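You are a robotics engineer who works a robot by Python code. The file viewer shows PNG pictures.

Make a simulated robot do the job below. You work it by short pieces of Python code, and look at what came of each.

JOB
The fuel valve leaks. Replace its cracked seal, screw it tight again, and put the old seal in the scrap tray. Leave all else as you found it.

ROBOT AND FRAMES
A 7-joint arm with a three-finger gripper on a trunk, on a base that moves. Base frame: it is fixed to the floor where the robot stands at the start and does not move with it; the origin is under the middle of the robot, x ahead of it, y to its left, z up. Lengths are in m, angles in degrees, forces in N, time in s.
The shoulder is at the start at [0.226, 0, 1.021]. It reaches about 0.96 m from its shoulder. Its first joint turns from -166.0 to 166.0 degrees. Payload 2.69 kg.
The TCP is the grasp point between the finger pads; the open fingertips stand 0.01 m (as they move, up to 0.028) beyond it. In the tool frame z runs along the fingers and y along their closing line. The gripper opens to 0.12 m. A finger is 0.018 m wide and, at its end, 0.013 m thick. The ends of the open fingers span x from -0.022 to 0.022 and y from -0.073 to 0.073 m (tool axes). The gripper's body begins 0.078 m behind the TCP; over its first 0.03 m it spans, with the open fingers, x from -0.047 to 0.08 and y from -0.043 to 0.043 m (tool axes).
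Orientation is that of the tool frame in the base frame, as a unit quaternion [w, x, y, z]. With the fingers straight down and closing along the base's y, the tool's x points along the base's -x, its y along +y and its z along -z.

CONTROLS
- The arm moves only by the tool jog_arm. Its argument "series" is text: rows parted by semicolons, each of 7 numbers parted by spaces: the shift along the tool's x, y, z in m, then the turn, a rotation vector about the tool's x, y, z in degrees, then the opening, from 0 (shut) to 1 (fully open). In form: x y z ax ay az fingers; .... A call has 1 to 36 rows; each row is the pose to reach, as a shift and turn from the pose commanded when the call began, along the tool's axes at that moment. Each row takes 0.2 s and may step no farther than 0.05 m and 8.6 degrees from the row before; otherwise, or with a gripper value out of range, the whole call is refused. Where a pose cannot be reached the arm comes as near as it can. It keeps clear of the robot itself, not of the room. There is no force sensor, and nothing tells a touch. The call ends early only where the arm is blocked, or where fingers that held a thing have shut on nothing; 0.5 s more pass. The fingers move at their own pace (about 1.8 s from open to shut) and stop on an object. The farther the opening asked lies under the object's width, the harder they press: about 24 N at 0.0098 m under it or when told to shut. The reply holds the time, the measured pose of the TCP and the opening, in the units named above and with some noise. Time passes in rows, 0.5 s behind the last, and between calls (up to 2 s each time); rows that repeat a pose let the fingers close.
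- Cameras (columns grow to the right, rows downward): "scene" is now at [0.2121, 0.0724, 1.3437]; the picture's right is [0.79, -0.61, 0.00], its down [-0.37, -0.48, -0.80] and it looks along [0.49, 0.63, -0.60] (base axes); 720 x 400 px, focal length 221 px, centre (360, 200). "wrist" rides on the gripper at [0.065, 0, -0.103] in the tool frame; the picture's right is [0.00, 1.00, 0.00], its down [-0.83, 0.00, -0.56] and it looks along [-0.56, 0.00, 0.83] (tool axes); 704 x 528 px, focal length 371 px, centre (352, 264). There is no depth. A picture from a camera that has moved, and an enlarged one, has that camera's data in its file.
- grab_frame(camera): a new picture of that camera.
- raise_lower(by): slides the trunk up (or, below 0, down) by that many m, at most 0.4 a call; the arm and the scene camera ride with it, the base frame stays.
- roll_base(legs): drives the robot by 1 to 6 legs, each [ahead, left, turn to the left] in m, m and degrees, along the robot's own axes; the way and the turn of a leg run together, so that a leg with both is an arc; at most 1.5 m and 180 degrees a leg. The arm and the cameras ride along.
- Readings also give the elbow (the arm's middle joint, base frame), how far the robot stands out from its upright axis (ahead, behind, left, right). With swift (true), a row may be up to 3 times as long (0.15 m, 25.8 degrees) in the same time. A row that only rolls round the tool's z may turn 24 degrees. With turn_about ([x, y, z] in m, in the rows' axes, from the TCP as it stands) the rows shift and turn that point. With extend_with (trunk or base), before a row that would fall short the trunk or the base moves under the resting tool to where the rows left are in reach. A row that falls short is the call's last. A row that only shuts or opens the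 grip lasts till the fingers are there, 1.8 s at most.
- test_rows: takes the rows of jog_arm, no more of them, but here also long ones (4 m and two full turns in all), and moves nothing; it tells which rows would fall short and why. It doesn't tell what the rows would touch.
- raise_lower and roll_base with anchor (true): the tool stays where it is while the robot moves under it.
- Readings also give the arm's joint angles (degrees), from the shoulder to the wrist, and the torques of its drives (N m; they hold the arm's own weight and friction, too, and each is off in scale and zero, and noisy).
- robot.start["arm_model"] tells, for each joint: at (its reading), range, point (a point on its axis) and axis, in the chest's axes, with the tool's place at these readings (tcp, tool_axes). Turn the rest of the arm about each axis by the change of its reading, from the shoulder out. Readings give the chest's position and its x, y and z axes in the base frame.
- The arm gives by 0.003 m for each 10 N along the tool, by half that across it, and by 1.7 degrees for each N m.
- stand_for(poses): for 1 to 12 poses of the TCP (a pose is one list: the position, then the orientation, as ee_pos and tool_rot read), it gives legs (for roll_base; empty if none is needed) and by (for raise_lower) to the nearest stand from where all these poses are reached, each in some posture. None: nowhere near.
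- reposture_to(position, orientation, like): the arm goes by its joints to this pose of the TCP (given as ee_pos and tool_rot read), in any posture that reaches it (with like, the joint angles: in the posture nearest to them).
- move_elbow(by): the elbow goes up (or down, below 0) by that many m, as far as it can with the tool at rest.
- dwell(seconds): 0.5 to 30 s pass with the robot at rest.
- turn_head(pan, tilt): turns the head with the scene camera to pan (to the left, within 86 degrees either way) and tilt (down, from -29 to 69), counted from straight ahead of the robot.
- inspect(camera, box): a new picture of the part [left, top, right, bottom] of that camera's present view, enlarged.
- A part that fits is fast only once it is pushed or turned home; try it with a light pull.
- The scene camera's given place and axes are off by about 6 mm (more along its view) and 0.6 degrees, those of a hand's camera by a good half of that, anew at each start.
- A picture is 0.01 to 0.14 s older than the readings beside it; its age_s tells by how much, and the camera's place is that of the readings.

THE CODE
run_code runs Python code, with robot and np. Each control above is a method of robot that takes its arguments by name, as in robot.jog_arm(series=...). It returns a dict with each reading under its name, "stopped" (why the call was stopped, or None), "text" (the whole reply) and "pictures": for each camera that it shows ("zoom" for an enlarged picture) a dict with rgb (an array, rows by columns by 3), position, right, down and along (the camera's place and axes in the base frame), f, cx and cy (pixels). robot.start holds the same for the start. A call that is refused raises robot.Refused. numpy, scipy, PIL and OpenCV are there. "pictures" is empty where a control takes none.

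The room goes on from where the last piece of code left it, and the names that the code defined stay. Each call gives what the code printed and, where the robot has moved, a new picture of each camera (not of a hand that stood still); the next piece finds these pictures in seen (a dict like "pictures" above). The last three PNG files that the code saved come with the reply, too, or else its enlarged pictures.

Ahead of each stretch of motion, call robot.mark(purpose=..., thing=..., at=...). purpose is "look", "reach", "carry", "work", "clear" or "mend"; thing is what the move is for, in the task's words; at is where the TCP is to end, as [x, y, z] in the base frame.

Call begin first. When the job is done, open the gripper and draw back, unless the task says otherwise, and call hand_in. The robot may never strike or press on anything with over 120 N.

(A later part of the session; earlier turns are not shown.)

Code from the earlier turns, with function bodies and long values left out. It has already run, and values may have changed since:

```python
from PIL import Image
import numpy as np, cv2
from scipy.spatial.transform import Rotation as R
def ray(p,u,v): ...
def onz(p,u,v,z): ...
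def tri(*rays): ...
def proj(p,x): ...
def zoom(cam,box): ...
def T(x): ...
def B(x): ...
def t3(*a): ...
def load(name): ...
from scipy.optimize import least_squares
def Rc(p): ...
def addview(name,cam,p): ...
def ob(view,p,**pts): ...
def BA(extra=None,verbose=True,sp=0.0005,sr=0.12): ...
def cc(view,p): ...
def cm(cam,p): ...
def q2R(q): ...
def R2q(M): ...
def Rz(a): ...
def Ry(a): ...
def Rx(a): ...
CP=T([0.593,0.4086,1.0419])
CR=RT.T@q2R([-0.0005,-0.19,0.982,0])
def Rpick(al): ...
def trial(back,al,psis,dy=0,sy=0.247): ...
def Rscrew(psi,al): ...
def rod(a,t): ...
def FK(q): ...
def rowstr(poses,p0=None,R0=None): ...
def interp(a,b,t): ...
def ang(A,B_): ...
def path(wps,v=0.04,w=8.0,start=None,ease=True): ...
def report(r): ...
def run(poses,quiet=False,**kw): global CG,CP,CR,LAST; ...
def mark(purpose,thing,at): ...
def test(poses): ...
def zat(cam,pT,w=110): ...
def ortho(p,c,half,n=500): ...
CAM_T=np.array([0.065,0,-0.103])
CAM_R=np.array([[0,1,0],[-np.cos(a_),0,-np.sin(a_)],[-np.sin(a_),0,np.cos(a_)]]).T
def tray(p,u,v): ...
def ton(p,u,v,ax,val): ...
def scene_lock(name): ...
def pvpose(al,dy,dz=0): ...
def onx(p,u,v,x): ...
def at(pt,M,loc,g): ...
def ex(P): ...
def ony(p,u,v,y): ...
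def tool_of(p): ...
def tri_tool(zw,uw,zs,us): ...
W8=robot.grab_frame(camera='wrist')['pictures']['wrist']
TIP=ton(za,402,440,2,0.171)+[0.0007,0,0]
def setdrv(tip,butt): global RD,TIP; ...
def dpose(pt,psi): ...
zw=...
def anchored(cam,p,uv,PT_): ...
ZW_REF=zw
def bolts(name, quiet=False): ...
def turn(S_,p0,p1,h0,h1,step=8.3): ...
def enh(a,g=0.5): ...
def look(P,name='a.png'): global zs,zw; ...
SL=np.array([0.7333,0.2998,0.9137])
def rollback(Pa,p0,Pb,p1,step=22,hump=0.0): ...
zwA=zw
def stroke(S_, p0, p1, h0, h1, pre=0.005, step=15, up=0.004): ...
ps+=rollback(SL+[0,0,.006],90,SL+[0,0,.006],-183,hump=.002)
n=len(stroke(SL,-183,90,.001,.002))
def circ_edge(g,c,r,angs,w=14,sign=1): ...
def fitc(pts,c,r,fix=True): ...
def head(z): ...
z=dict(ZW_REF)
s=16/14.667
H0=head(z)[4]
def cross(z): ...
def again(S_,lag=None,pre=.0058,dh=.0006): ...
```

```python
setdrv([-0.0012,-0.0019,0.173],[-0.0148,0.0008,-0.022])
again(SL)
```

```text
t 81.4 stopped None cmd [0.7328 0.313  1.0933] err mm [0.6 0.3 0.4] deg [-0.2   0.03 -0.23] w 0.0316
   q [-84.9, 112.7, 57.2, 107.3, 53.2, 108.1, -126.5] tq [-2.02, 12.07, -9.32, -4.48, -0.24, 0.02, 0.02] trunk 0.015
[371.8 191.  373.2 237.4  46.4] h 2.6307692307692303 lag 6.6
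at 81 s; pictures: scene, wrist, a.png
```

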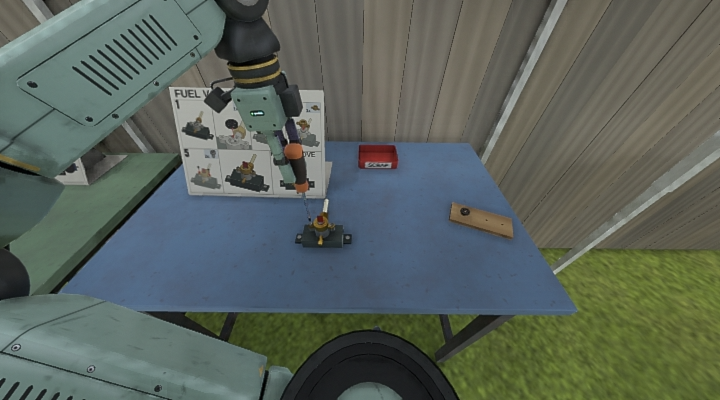

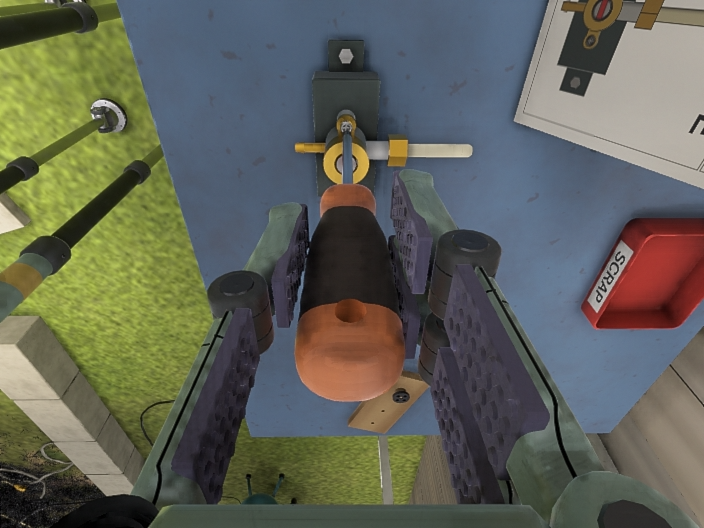

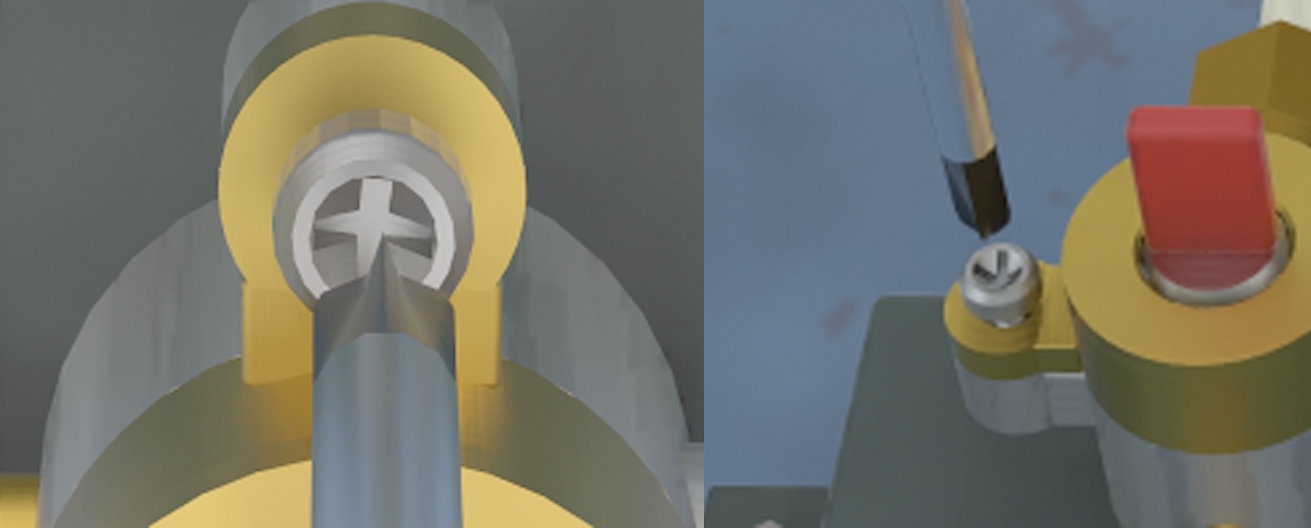

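```python
setdrv([-0.0010,-0.0017,0.173],[-0.0148,0.0008,-0.022])
again(SL)
```

```text
t 90.3 stopped None cmd [0.7328 0.313  1.0939] err mm [ 0.2 -0.4 -1.1] deg [-0.18 -0.18  0.19] w 0.0316
   q [-84.6, 112.0, 56.5, 107.4, 53.5, 108.9, -127.4] tq [-1.83, 12.13, -9.26, -4.35, -0.24, 0.03, 0.02] trunk 0.015
[391.3 193.3 393.  243.9  50.6] h 3.276923076923077 lag 6.0
at 90 s; pictures: scene, wrist, a.png
```

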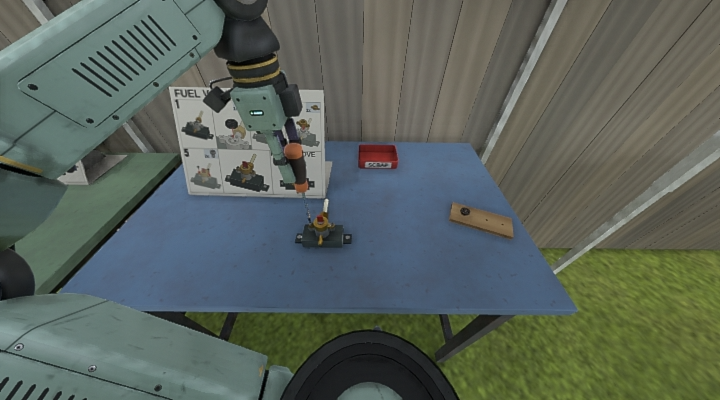

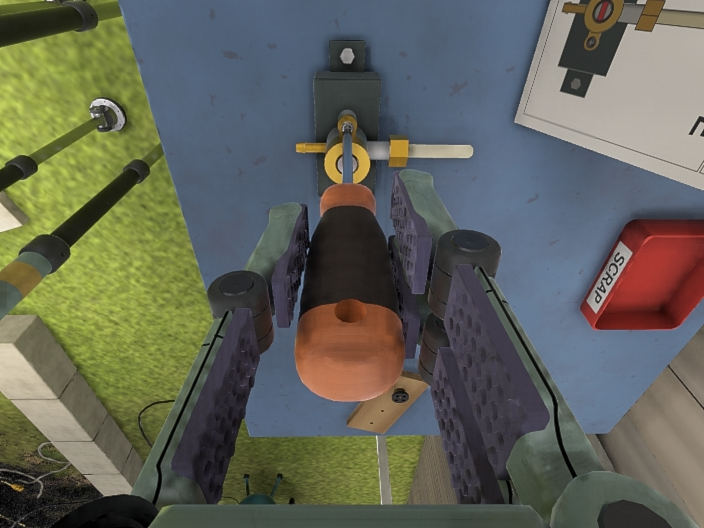

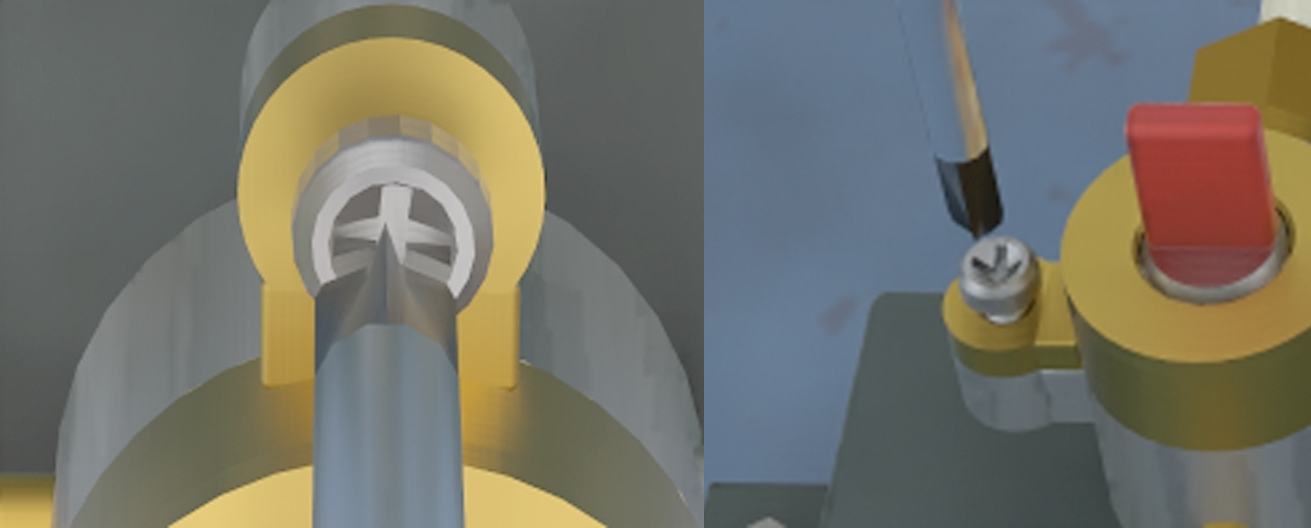

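```python
setdrv([-0.0006,-0.0016,0.173],[-0.0148,0.0008,-0.022])
again(SL)
```

```text
t 98.8 stopped None cmd [0.7328 0.313  1.0946] err mm [ 0.5  0.3 -0.1] deg [-0.12 -0.11  0.19] w 0.0313
   q [-85.2, 113.1, 57.2, 107.2, 52.8, 107.9, -126.5] tq [-1.42, 11.98, -9.24, -4.56, -0.23, 0.03, -0.03] trunk 0.015
[381.3 171.6 383.  226.1  54.5] h 3.876923076923077 lag 6.4
at 99 s; pictures: scene, wrist, a.png
```

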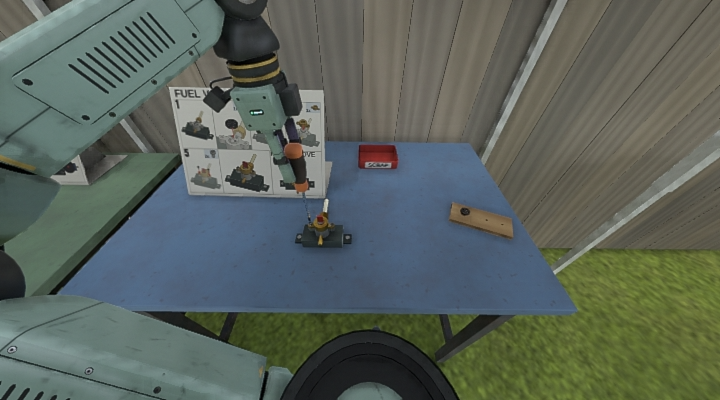

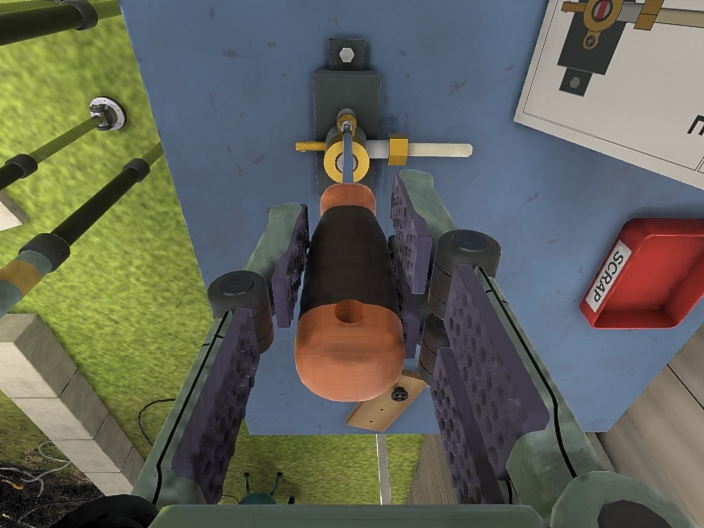

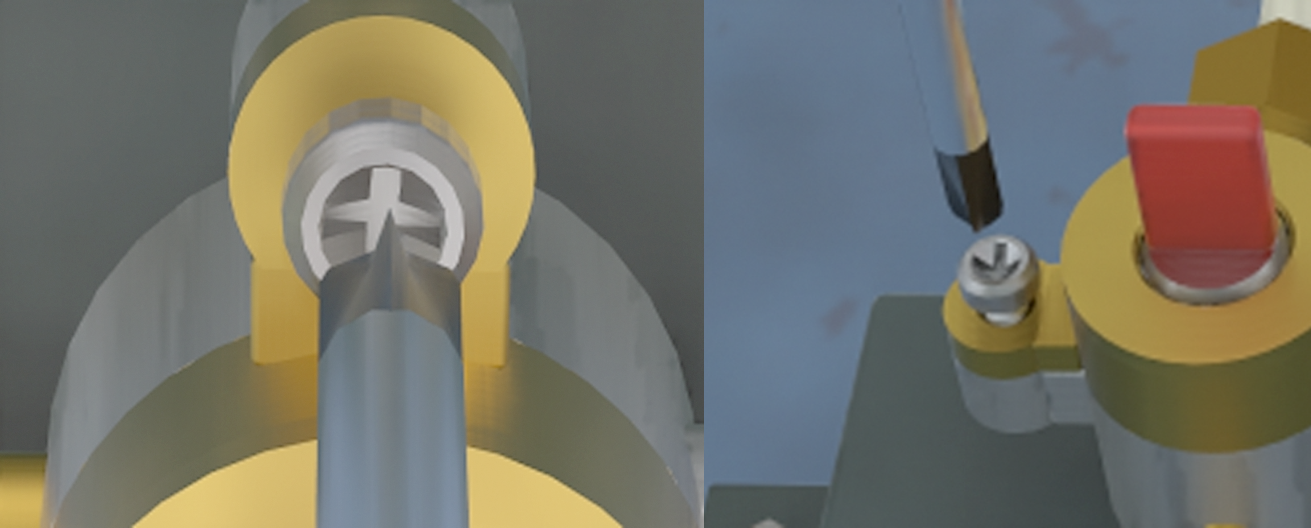

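```python
def handle(W=None):
    W=W or robot.grab_frame(camera='wrist')['pictures']['wrist']
    a=cv2.resize(W['rgb'][140:430,280:420],None,fx=4,fy=4,interpolation=cv2.INTER_CUBIC).astype(float)
    m=((a[...,0]>1.35*a[...,1])&(a[...,0]>1.5*a[...,2])&(a[...,0]>60)&(a[...,1]>.33*a[...,0])).astype('u1')
    m=cv2.morphologyEx(m,cv2.MORPH_OPEN,np.ones((9,9)));n,lab,st,ce=cv2.connectedComponentsWithStats(m)
    return [(280+s[0]/4,280+(s[0]+s[2])/4,140+s[1]/4,140+(s[1]+s[3])/4) for s in st[1:].tolist() if s[4]>5000]
print(handle(W8),handle())
setdrv([0.0,-0.0015,0.173],[-0.0149,0.0007,-0.022])
again(SL,pre=.0055);print(handle())
```

```text
[(320.5, 373.5, 183.5, 211.25), (297.25, 406.0, 298.5, 400.5)] [(321.25, 374.5, 182.75, 211.5), (295.0, 404.75, 298.75, 400.75)]
t 107.6 stopped None cmd [0.7328 0.313  1.0952] err mm [-0.7 -0.2 -0.8] deg [-0.21  0.05  0.18] w 0.0313
   q [-84.4, 112.3, 56.7, 106.7, 53.1, 109.1, -127.2] tq [-1.88, 12.21, -9.18, -4.07, -0.22, -0.04, 0.0] trunk 0.015
[401.2 156.5 401.  212.4  55.9] h 4.092307692307692 lag -0.2
[(321.25, 374.75, 182.5, 211.75), (295.0, 404.75, 298.75, 400.75)]
at 108 s; pictures: scene, wrist, a.png
```

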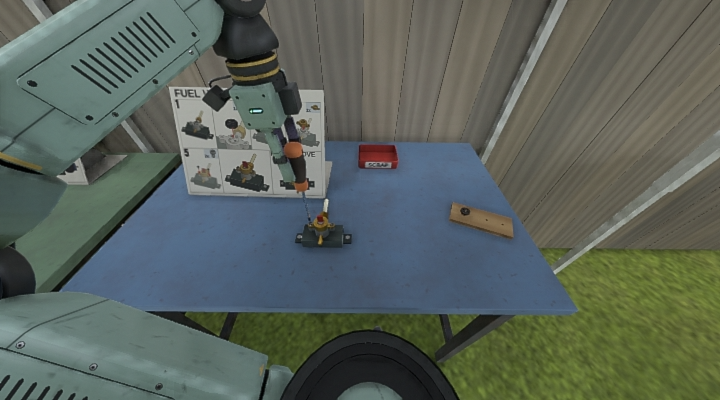

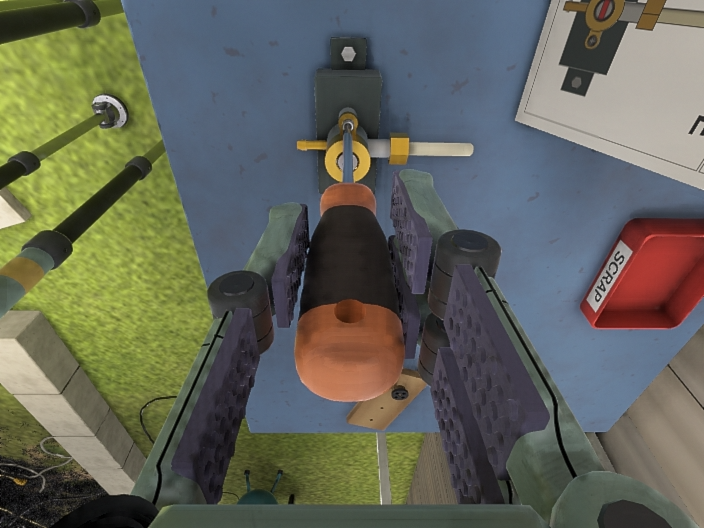

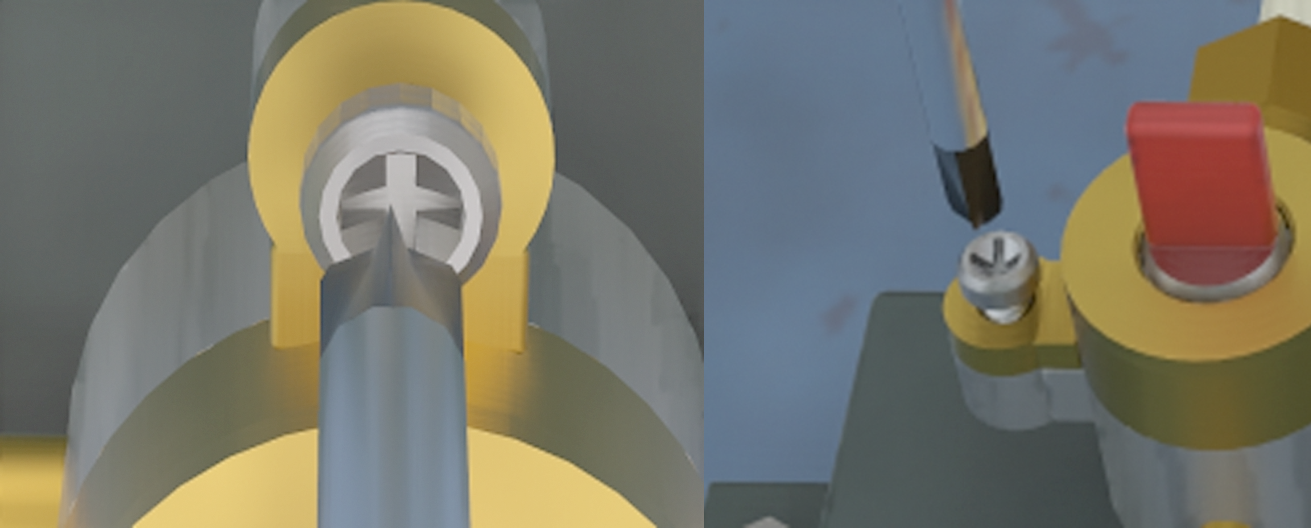

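```python
setdrv([0.0001,-0.0015,0.173],[-0.0149,0.0006,-0.022])
SL=np.array([0.7334,0.3000,0.9137]);SR=SL+[-0.0003,-0.0501,0]
p=CP+CR@TIP
ps=rollback(p,90,SR+[0,0,.0035],-180,hump=.008,step=20)
L=abs(p[1]-SR[1]);ps=[(q+[-.02*np.sin(np.pi*abs((q+M@TIP)[1]-p[1])/L)**.7 if i<len(ps)-1 else 0,0,0],M,g) for i,(q,M,g) in enumerate(ps)]
print(np.array([q+M@TIP for q,M,g in ps]))
mark('carry','screwdriver to the right screw',ps[-1][0]);run(ps,swift=True);look(SR);print(head(zw),cross(zw));bolts('W16')
```

```text
[[0.7292 0.2982 0.9233]
 [0.7245 0.2949 0.9246]
 [0.7206 0.2912 0.9259]
 [0.7177 0.2875 0.9269]
 [0.7154 0.2838 0.9277]
 [0.714  0.2802 0.9281]
 [0.7133 0.2765 0.9281]
 [0.7133 0.2728 0.9276]
 [0.7141 0.2691 0.9268]
 [0.7157 0.2654 0.9255]
 [0.7179 0.2617 0.9239]
 [0.721  0.258  0.922 ]
 [0.725  0.2543 0.9199]
 [0.7293 0.2514 0.9181]
 [0.7331 0.2499 0.9172]]
t 111.2 stopped None cmd [0.7199 0.2495 1.0897] err mm [-0.3  0.6  0.2] deg [-0.14  0.22 -0.12] w 0.0313
   q [-77.3, 110.2, 51.0, 116.1, 56.0, 110.0, 127.8] tq [-1.45, 10.99, -8.62, -4.95, 0.08, 0.07, -0.05] trunk 0.015
[389.6 208.6 390.1 238.8  30.2] 0.9
W16 {'boltL': array([-1.5,  0.8]), 'boltR': array([-0.9,  0.5])}
at 111 s; pictures: scene, wrist, a.png
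```

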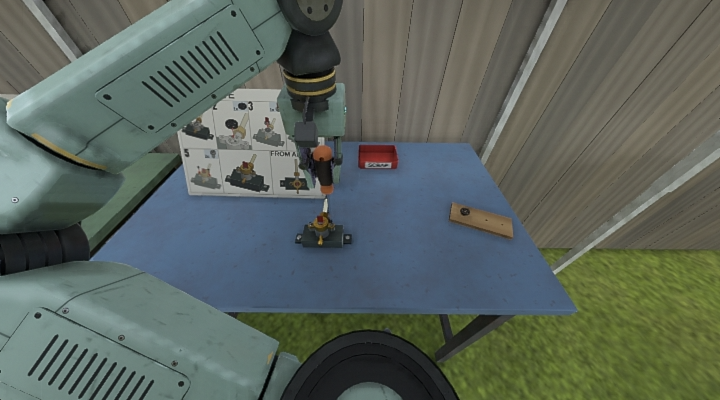

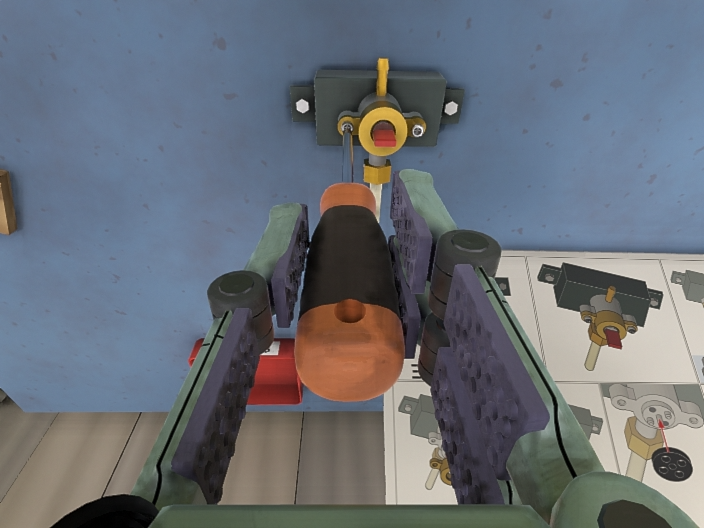

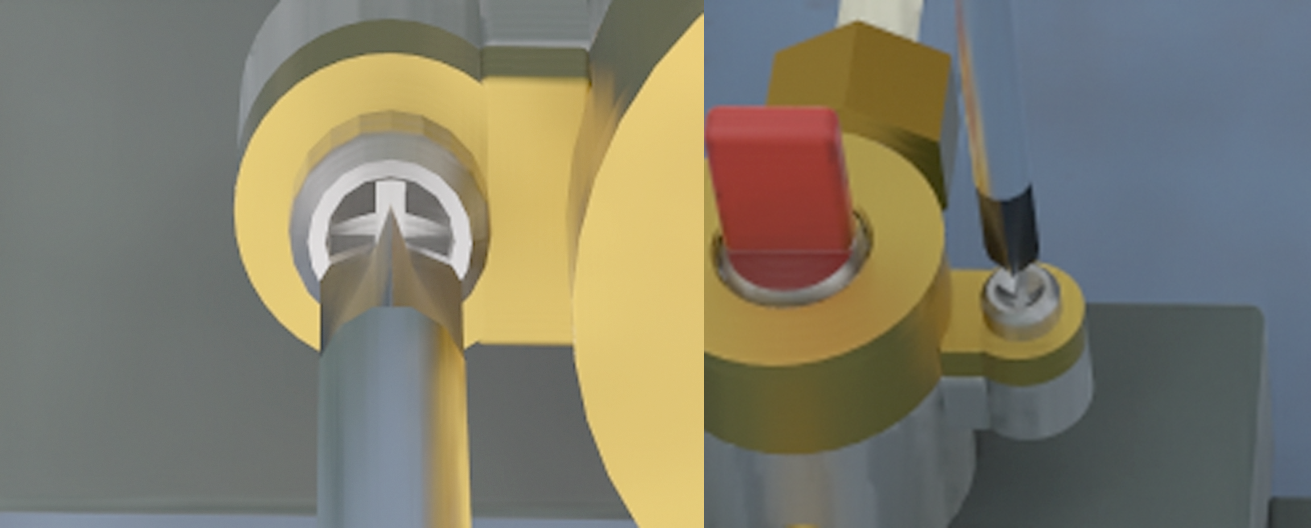

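```python
SR=SR+[0.0005,0,0]
ps=[dpose(SR+[0,0,h],-180) for h in(0,-.003,-.0057)]+[dpose(SR+[0,0,-.0057],a) for a in(-177,-172,-166)]+turn(SR,-166,90,-.0057,-.0051,15)+[dpose(SR+[0,0,h],90) for h in(-.0004,.005)]
mark('work','right screw',ps[-1][0]);run(ps,swift=True);look(SR);print(head(zw),cross(zw),handle());bolts('W17')
```

```text
t 116.9 stopped None cmd [0.7332 0.2631 1.0912] err mm [0.6 0.7 0.2] deg [-0.21 -0.14  0.19] w 0.0313
   q [-80.1, 113.3, 56.0, 110.2, 51.3, 106.5, -134.8] tq [-2.02, 11.62, -9.22, -4.84, -0.23, 0.01, 0.0] trunk 0.015
[367.  152.2 366.6 207.5  55.3] 6.7 [(321.25, 374.75, 183.25, 211.75), (295.0, 404.75, 298.75, 403.0)]
W17 {}
at 117 s; pictures: scene, wrist, a.png
```

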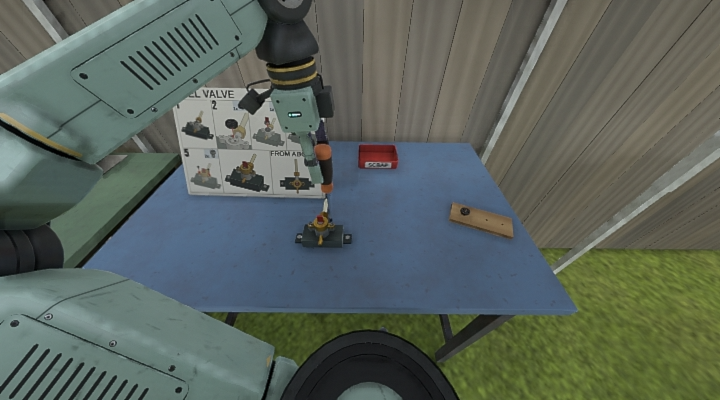

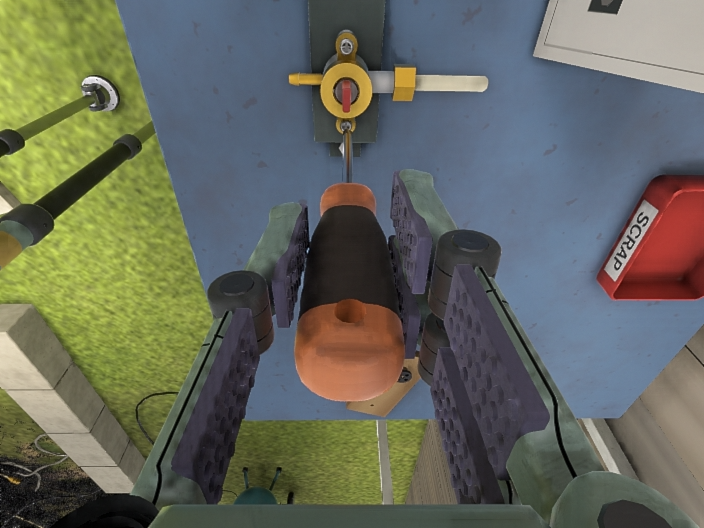

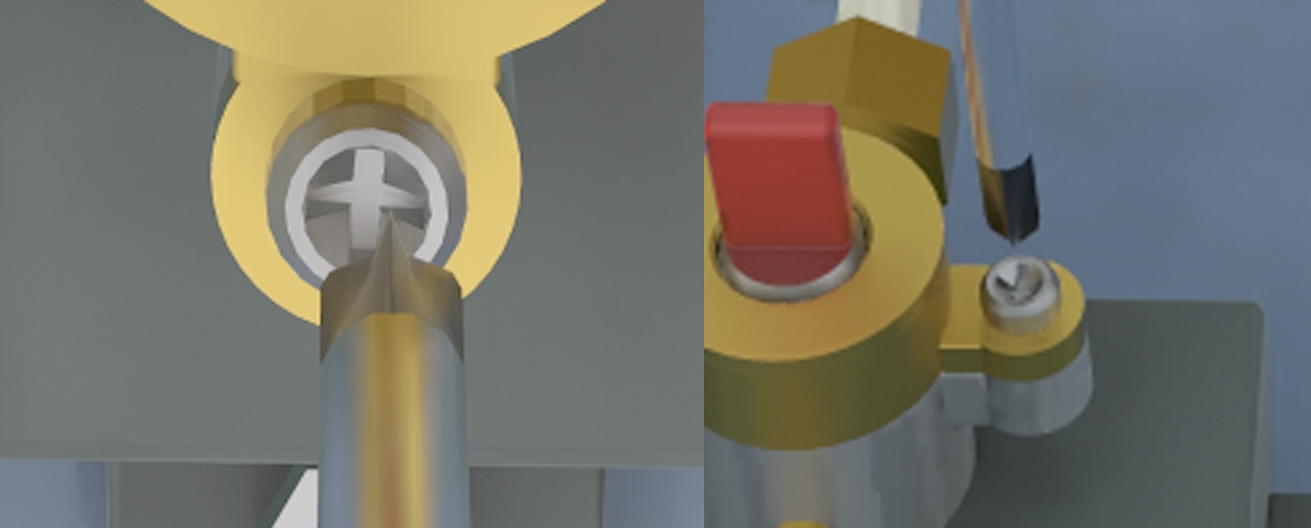

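```python
def head(z):
    a=z['rgb'].astype('f4');gold=cv2.GaussianBlur(a[...,0]-a[...,2],(0,0),1.2);br=cv2.GaussianBlur(a[...,2],(0,0),1.2)
    yy,xx=np.mgrid[-90:91,-90:91];rr=np.hypot(xx,yy);an=np.abs(np.degrees(np.arctan2(xx,-yy)));ok=an<100
    k=((rr>64)&(rr<78)&ok).astype('f4');k/=k.sum();k2=(((rr>52)&(rr<60)&(an>20)|(rr>83)&(rr<90))&ok).astype('f4');k-=k2/k2.sum()
    f=cv2.filter2D(br,-1,k)[120:360,290:480];j,i=np.unravel_index(np.argmax(f),f.shape);h=[i+290,j+120,62]
    for _ in range(2): h=fitc(circ_edge(br,h,62,[a for a in range(-70,71,4) if abs(a)>20],w=8,sign=1),h,62)
    e=[h[0],h[1]-42,155];A=np.arange(-135,136,4)
    u=(e[0]+178*np.sin(np.radians(A))).astype(int).clip(0,703);v=(e[1]-178*np.cos(np.radians(A))).astype(int).clip(0,527)
    u2=(e[0]+133*np.sin(np.radians(A))).astype(int).clip(0,703);v2=(e[1]-133*np.cos(np.radians(A))).astype(int).clip(0,527)
    A=A[gold[v,u]<.55*gold[v2,u2]]
    for w in(22,10): e=fitc(circ_edge(gold,e,155,A,w=w,sign=-1),e,155)
    return np.round([e[0],e[1],h[0],h[1],h[1]-e[1]],1)
print(head(zwA),head(zw))
SR=SR-[0.0004,0,0];setdrv([-0.0002,-0.0015,0.173],[-0.0149,0.0006,-0.022])
def again(S_,h,name,pre=.0056,dh=.0006,p1=90):
    lag=float(np.clip(cross(zw)*.8,-15,20));p=CP+CR@TIP;mark('work',name,dpose(S_,p1)[0])
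    run(rollback(p,90,S_+[0,0,h+.003],-180-lag,hump=.002),swift=True,quiet=True)
    run(stroke(S_,-180-lag,p1,h,h+dh,pre=pre,up=.0045),swift=True);look(S_);print(head(zw),'lag',cross(zw),handle())
h=.0006;prev=head(zw)[4]
for k in range(3):
    again(SR,h,'right screw');h+=.0006;d=head(zw)[4]-prev;prev=head(zw)[4]
    if not 2.8<d<5.2: break
```

```text
[389.8 182.3 390.9 213.8  31.5] [366.2 175.6 366.6 207.5  31.9]
t 125.4 stopped None cmd [0.7328 0.2631 1.0919] err mm [-0.7 -0.5 -0.7] deg [-0.04 -0.11  0.03] w 0.0313
   q [-80.6, 114.0, 56.2, 110.3, 50.9, 106.0, -134.5] tq [-1.91, 11.56, -9.23, -4.96, -0.23, 0.01, 0.01] trunk 0.015
[394.9 174.  395.8 209.9  36. ] lag 6.4 [(321.0, 374.5, 183.25, 211.75), (295.0, 404.75, 298.25, 402.0)]
t 134.0 stopped None cmd [0.7328 0.2631 1.0925] err mm [ 0.4 -1.3 -1.5] deg [-0.2  -0.08  0.03] w 0.0313
   q [-80.8, 114.4, 56.3, 110.1, 50.6, 105.8, -134.1] tq [-1.54, 11.58, -9.38, -5.15, -0.26, 0.03, 0.0] trunk 0.015
[379.9 163.3 380.7 203.7  40.4] lag 7.1 [(321.0, 374.5, 183.0, 211.75), (295.0, 405.0, 298.0, 400.25)]
t 142.7 stopped None cmd [0.7328 0.2631 1.0931] err mm [-0.1  0.8 -0. ] deg [-0.3  -0.13  0.29] w 0.0313
   q [-79.7, 112.9, 55.7, 109.9, 51.6, 107.1, -135.3] tq [-1.68, 11.4, -8.86, -4.29, -0.14, -0.1, 0.0] trunk 0.015
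[363.9 177.  364.  223.3  46.3] lag 8.2 [(321.25, 374.75, 183.25, 211.75), (295.0, 404.75, 297.75, 400.5)]
at 143 s; pictures: scene, wrist, a.png
```

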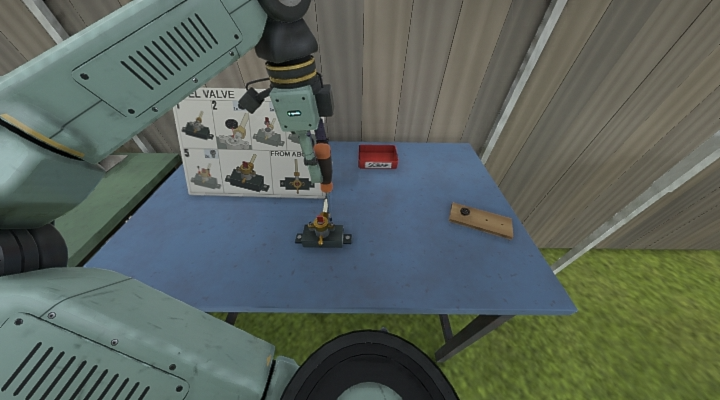

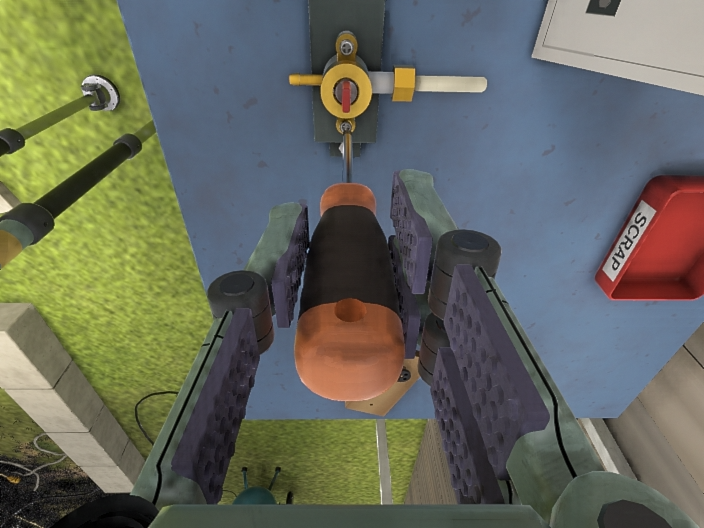

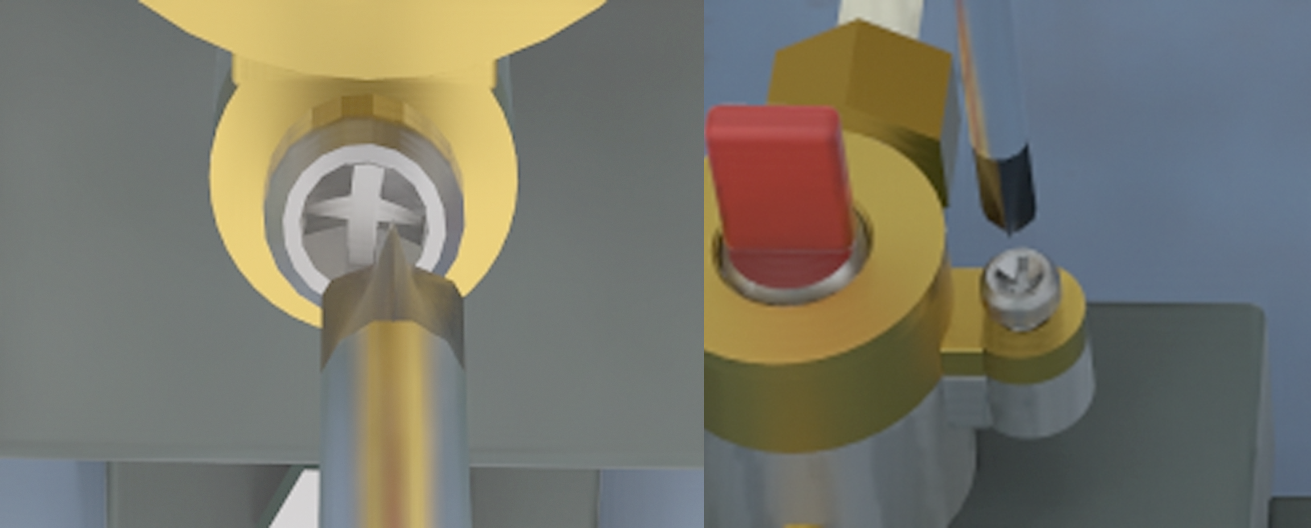

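```python
SR=SR-[0.0003,0,0];setdrv([-0.0005,-0.0014,0.173],[-0.0149,0.0006,-0.022])
for k in range(3):
    again(SR,h,'right screw',dh=.0006 if k<2 else .0004);h+=.0006;d=head(zw)[4]-prev;prev=head(zw)[4]
    if not 2.3<d<6: break
```

```text
t 151.3 stopped None cmd [0.7325 0.2631 1.0937] err mm [-0.9  0.4  1.3] deg [-0.23  0.2  -0.14] w 0.0313
   q [-79.8, 113.3, 55.6, 109.8, 51.1, 107.3, -135.0] tq [-1.5, 11.72, -8.98, -4.68, -0.22, -0.02, -0.01] trunk 0.015
[419.5 159.2 420.3 209.2  50. ] lag 7.1 [(321.25, 374.5, 183.5, 211.75), (294.75, 404.75, 297.75, 400.25)]
t 159.9 stopped None cmd [0.7325 0.2631 1.0943] err mm [ 0.3  1.4 -0.4] deg [ 0.32  0.02 -0.06] w 0.0313
   q [-80.3, 114.2, 56.1, 109.8, 51.0, 106.6, -134.3] tq [-1.78, 11.71, -9.18, -4.99, -0.23, 0.01, 0.01] trunk 0.015
[384.5 209.3 384.9 264.8  55.5] lag 5.9 [(321.25, 374.75, 183.5, 211.5), (294.75, 404.75, 297.5, 400.0)]
t 168.5 stopped None cmd [0.7325 0.2631 1.0947] err mm [-0.1 -0.   0. ] deg [-0.13 -0.13  0.19] w 0.0313
   q [-80.6, 114.4, 56.1, 109.8, 50.7, 106.2, -134.3] tq [-1.64, 11.46, -9.06, -4.79, -0.22, 0.0, 0.02] trunk 0.015
[377.6 165.5 386.9 221.4  55.8] lag 2.2 [(321.25, 375.0, 183.25, 211.5), (294.5, 404.75, 297.75, 400.5)]
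at 169 s; pictures: scene, wrist, a.png
```

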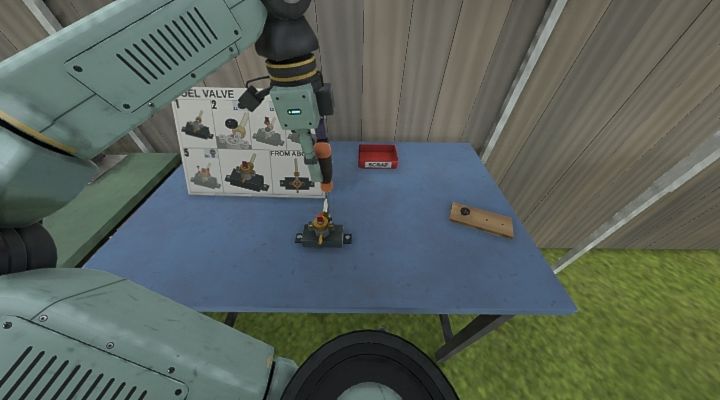

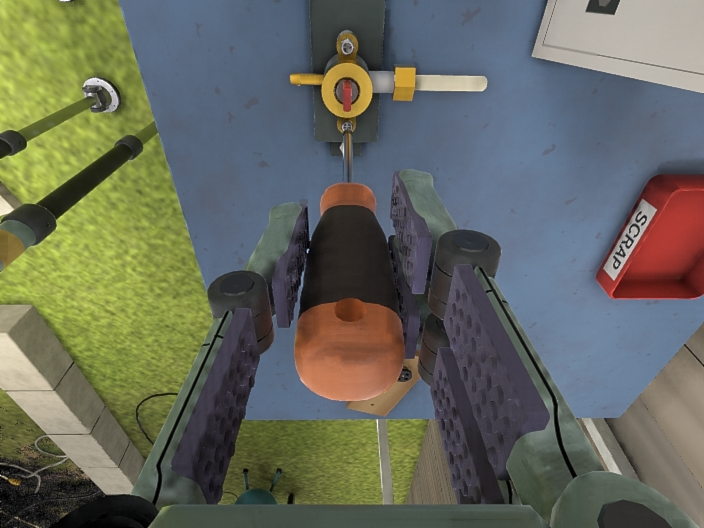

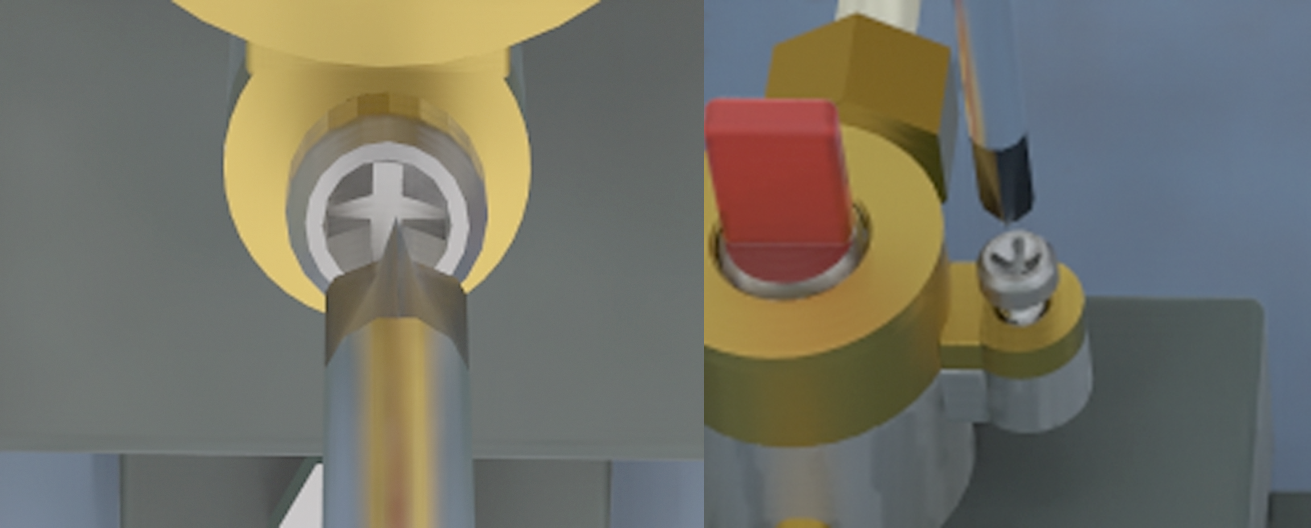

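```python
zv=zoom('wrist',[272,26,422,138]);zvs=zat('scene',[.734,.275,.915],54)
Image.fromarray(np.vstack([zv['rgb'],zvs['rgb'][:,8:712]])).save('a.png')
HP=np.array([-0.0113,0,0.027])
lay=at([.63,.31,.8672],Rscrew(-90,74),HP,0)
wp=[dpose(SR+[-.004,-.004,.02],80),dpose([.705,.22,.93],0),at([.68,.19,.91],Rscrew(-80,8),TIP,0),at([.655,.175,.895],Rscrew(-90,40),TIP,0),at([.635,.168,.88],Rscrew(-90,62),TIP,0),at([.63,.31,.892],Rscrew(-90,74),HP,0)]
ps=path(wp[:3],v=0.03,w=16,ease=False);ps+=path(wp[3:],v=.035,w=7,start=ps[-1]);ps+=path([lay],v=.008,start=ps[-1])
print(np.array([p+M@TIP for p,M,g in ps]))
if 'every' in test(ps):
    mark('carry','screwdriver',lay[0]);r=run(ps,swift=True);print(T(r['elbow']))
    z1=zat('scene',[.63,.28,.88],160);Image.fromarray(z1['rgb']).save('b.png')
```

```text
[[0.7268 0.2435 0.9334]
 [0.721  0.2373 0.9327]
 [0.7157 0.232  0.932 ]
 [0.7111 0.2273 0.9313]
 [0.7073 0.2231 0.9306]
 [0.7045 0.2195 0.9291]
 [0.7018 0.2158 0.9248]
 [0.6983 0.2107 0.9207]
 [0.6937 0.2045 0.9169]
 [0.6876 0.1975 0.9133]
 [0.68   0.19   0.91  ]
 [0.6782 0.1876 0.9061]
 [0.674  0.1831 0.9   ]
 [0.6691 0.1794 0.8961]
 [0.6635 0.1767 0.8943]
 [0.6571 0.1752 0.8945]
 [0.6507 0.1719 0.8903]
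 [0.6443 0.1688 0.885 ]
 [0.638  0.1677 0.8813]
 [0.6339 0.1669 0.8743]
 [0.6322 0.1664 0.866 ]
 [0.6314 0.1667 0.8621]
 [0.6314 0.1667 0.8588]
 [0.6314 0.1667 0.8521]
 [0.6314 0.1667 0.8454]
 [0.6314 0.1667 0.84  ]
 [0.6314 0.1667 0.8373]]
every row is in reach
t 174.4 stopped None cmd [0.63   0.3328 0.8855] err mm [ 0.9 -0.5  0.3] deg [-0.12 -0.26 -0.04] w 0.0313
   q [-113.1, 56.9, 77.7, 112.9, 39.6, 104.2, 70.9] tq [-2.15, 11.54, -8.37, 3.33, -1.42, -0.22, -0.03] trunk 0.015
[0.2974 0.472  0.8308]
at 174 s; pictures: scene, wrist, a.png, b.png
```

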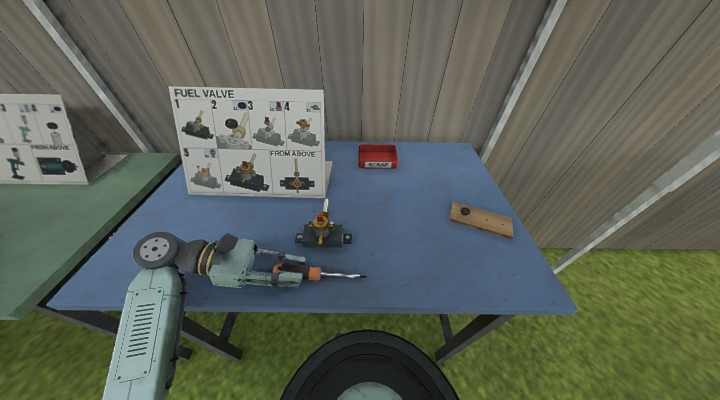

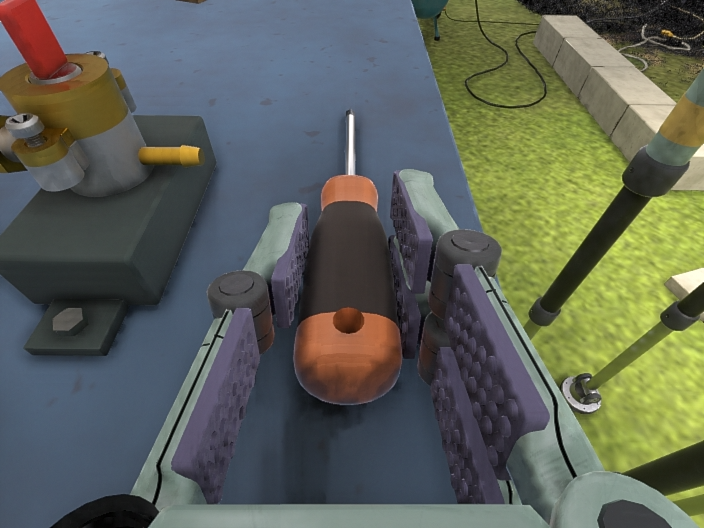

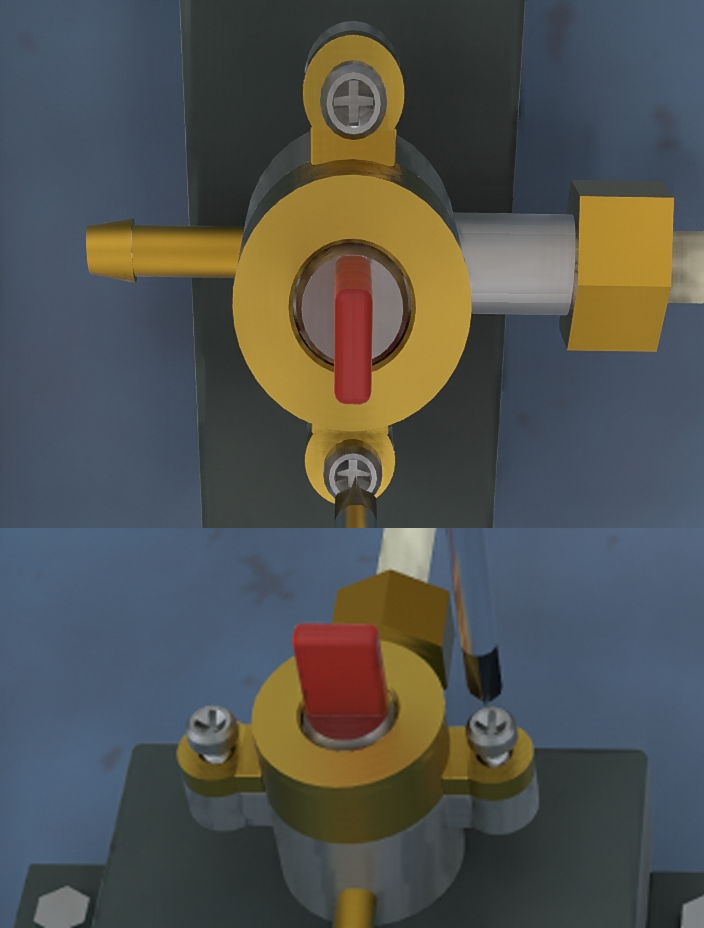

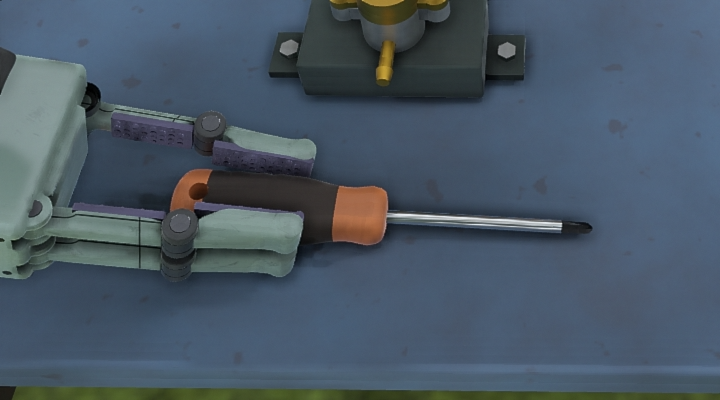

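```python
LAY=(CP.copy(),CR.copy())
MNT,CAMS,PTS=BA(ex,sp=.0006)
VC=(T(PTS['screwL'])+T(PTS['screwR']))/2;print(VC)
c=cc('W7',load('184_zoom'))
print('nut',ony(c,55,360,VC[1]),ony(c,0,361,VC[1]))
MV=Rscrew(-90.2,0)
mark('clear','screwdriver',CP+[0,.01,.05])
ps=[(CP,CR,.42)]
ps+=path([(CP+[0,.008,.045],Rscrew(-90,68),.42)],start=ps[-1],v=.025,ease=False)
run(ps,quiet=True)
mark('reach','valve cap',[VC[0],VC[1],.939])
run(path([([.68,.30,.99],Rscrew(-90,25),.42),([VC[0],VC[1],.985],MV,.42),([VC[0],VC[1],.962],MV,.42)],v=.03,w=8))
zw=zoom('wrist',[252,100,452,290]);zs=zat('scene',[.734,.275,.915],90)
```

```text
cost 25.715554757814534 n 109
wrist [ 0.4955 -4.0464  1.9923] [-0.1103  0.3953 -0.0937] sd [0.5341 0.5492 0.5688] [0.0995 0.0965 0.0988]
scene [-7.867   2.5025 -1.5088] [-0.2135  0.423  -0.5198] sd [1.5997 1.7811 1.3453] [0.1782 0.1617 0.1055]
bFL [ 0.8615 -0.0951  0.8619] [1.2 1.  1. ]
bFLb [ 0.8616 -0.0953  0.8502] [1.4 1.3 1.1]
bFR [ 0.8003 -0.2432  0.862 ] [1.4 1.4 1.1]
bNL [ 0.7971 -0.0687  0.8619] [1.  0.9 1. ]
bNLb [ 0.797  -0.0686  0.8502] [1.  0.9 1.1]
bNR [ 0.7363 -0.2169  0.8619] [1.2 1.4 1. ]
bNRb [ 0.7357 -0.2169  0.8502] [1.3 1.4 1.1]
blFR [0.7588 0.2251 0.8787] [1.1 0.7 2.2]
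blNR [0.7089 0.2251 0.8763] [1.3 0.5 3.7]
blNRb [0.7079 0.2255 0.8503] [0.7 0.5 1.4]
boltL [0.734  0.3367 0.8598] [0.3 0.3 0.7]
boltR [0.7333 0.2126 0.8598] [0.3 0.3 0.7]
captop [0.7337 0.2747 0.921 ] [0.4 0.3 0.7]
flFR [0.7474 0.2025 0.8544] [0.5 0.4 1. ]
flNR [0.7195 0.2026 0.8544] [0.4 0.4 1. ]
h1 [ 0.7932 -0.1701  0.8619] [1.2 1.2 1. ]
h2 [ 0.7779 -0.207   0.8619] [1.3 1.3 1. ]
screwL [0.7339 0.2998 0.9137] [0.3 0.3 0.6]
screwR [0.7336 0.2497 0.9137] [0.3 0.3 0.6]
sdhole [0.619  0.4346 0.8814] [0.6 0.9 1.5]
sdtip [0.6182 0.6272 0.8538] [1.  2.3 2. ]
seal [ 0.816  -0.1145  0.8738] [1.2 1.1 1. ]
tip5 [0.719  0.2093 0.8789] [0.6 0.5 1.4]
[0.7338 0.2748 0.9137]
nut [0.7676 0.2748 0.9055] [0.7747 0.2748 0.9053]
t 178.5 stopped None cmd [0.7338 0.2748 0.962 ] err mm [-0.5 -1.7  0.1] deg [ 0.22 -0.13  0.16] w 0.0503
   q [-82.3, 107.2, 69.2, 124.3, 64.3, 96.6, 43.5] tq [-2.26, 10.8, -9.66, -3.32, -0.08, 0.01, -0.07] trunk 0.015
at 179 s; pictures: scene, wrist, 355_zoom.png, 357_zoom.png
```

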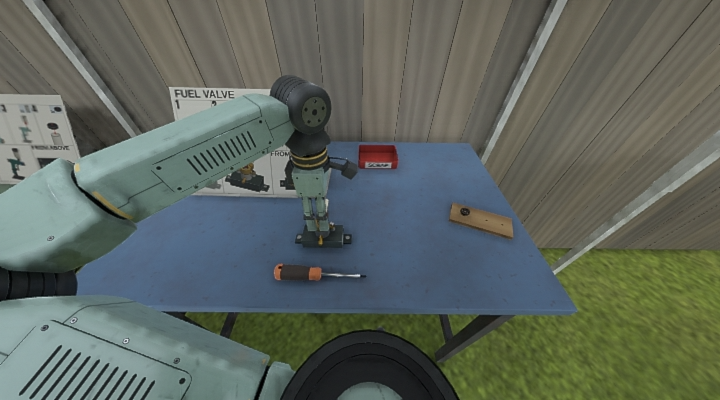

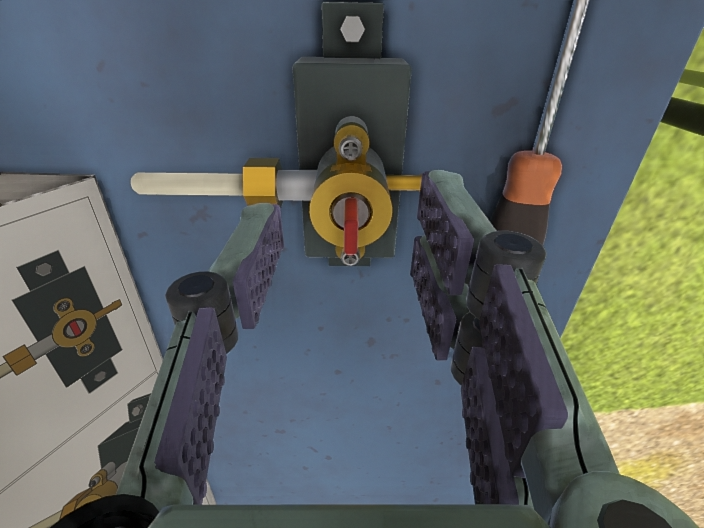

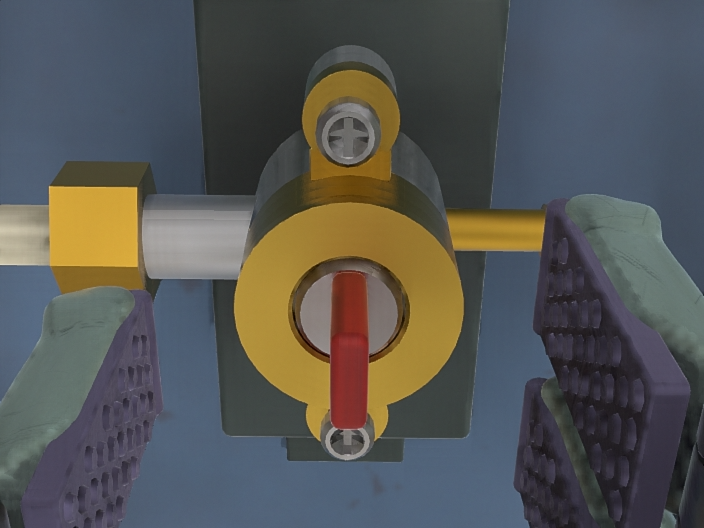

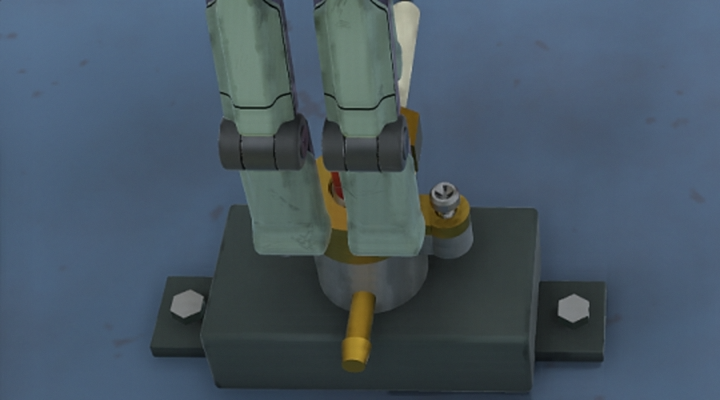

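```python
def tproj(p,X):
    o=CAM_T+CAM_R@MNT['wrist'][:3];M=CAM_R@R.from_rotvec(MNT['wrist'][3:]).as_matrix();q=(np.array(X)-o)@M
    return np.stack([p['cx']+p['f']*q[...,0]/q[...,2],p['cy']+p['f']*q[...,1]/q[...,2]],-1)
def tortho(p,z,half=.04,n=800,c=(0,0),grid=True,gam=.7):
    g=(np.arange(n)+.5)/n*2*half-half;X,Y=np.meshgrid(c[0]-g,c[1]+g,indexing='ij')
    uv=tproj(p,np.stack([X,Y,np.full_like(X,z)],-1))-.5
    im=cv2.remap(enh(p['rgb'],gam),uv[...,0].astype('f4'),uv[...,1].astype('f4'),cv2.INTER_CUBIC)
    if grid:
        cv2.line(im,(n//2,0),(n//2,n),(0,255,0),1);cv2.line(im,(0,n//2),(n,n//2),(0,255,0),1)
    return im
def tcircle(p,z,c,r,angs=np.arange(0,360,6),w=.0008,ch=None,sign=0):
    half=r+.004;n=int(2*half/5e-5);im=tortho(p,z,half,n,c,False).astype('f4');g=cv2.GaussianBlur(im.mean(2) if ch is None else ch(im),(0,0),1.5);s=n/(2*half)
    e=[n/2,n/2,r*s]
    for k in (1,.5): P=circ_edge(g,e,e[2],angs,w*s*k,sign);e=fitc(P,e,e[2],False)
    rms=np.median(np.abs(np.hypot(P[:,0]-e[0],P[:,1]-e[1])-e[2]))/s
    return np.array([c[0]-(e[1]-n/2)/s,c[1]+(e[0]-n/2)/s,e[2]/s,rms])
c0=ton(zw,349.5,311.5,2,.041);print(c0, tcircle(zw,.041,c0,.0175)*1e3,tcircle(zw,.041,c0,.009)*1e3)
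print(ton(zw,348,138,2,.0443),ton(zw,346,440,2,.0443),ton(zw,351,118,2,.053))
W=robot.grab_frame(camera='wrist')['pictures']['wrist'];print(ton(W,352.5,28.5,2,.1022))
print('fingers',ton(zw,150,293,0,.009),ton(zw,161,410,0,-.009),ton(zw,546,203,0,.022),ton(zw,535,327,0,.004),ton(zw,526,383,0,-.004),ton(zw,515,485,0,-.022))
Image.fromarray(tortho(zw,.041)).save('a.png');ZCAP0=zw
```

```text
[-0.0009  0.0012  0.041 ] [-1.1962  1.0833 17.1595  0.0206] [-1.2003  1.0788  9.1183  0.0186]
[0.024  0.0009 0.0443] [-0.026   0.0007  0.0443] [0.0243 0.0013 0.053 ]
[0.0619 0.0017 0.1022]
fingers [ 0.009  -0.0252  0.026 ] [-0.009  -0.0255  0.0259] [0.022  0.0254 0.0245] [0.004  0.0262 0.0263] [-0.004   0.0256  0.025 ] [-0.022   0.0258  0.0259]
at 179 s; pictures: a.png
```

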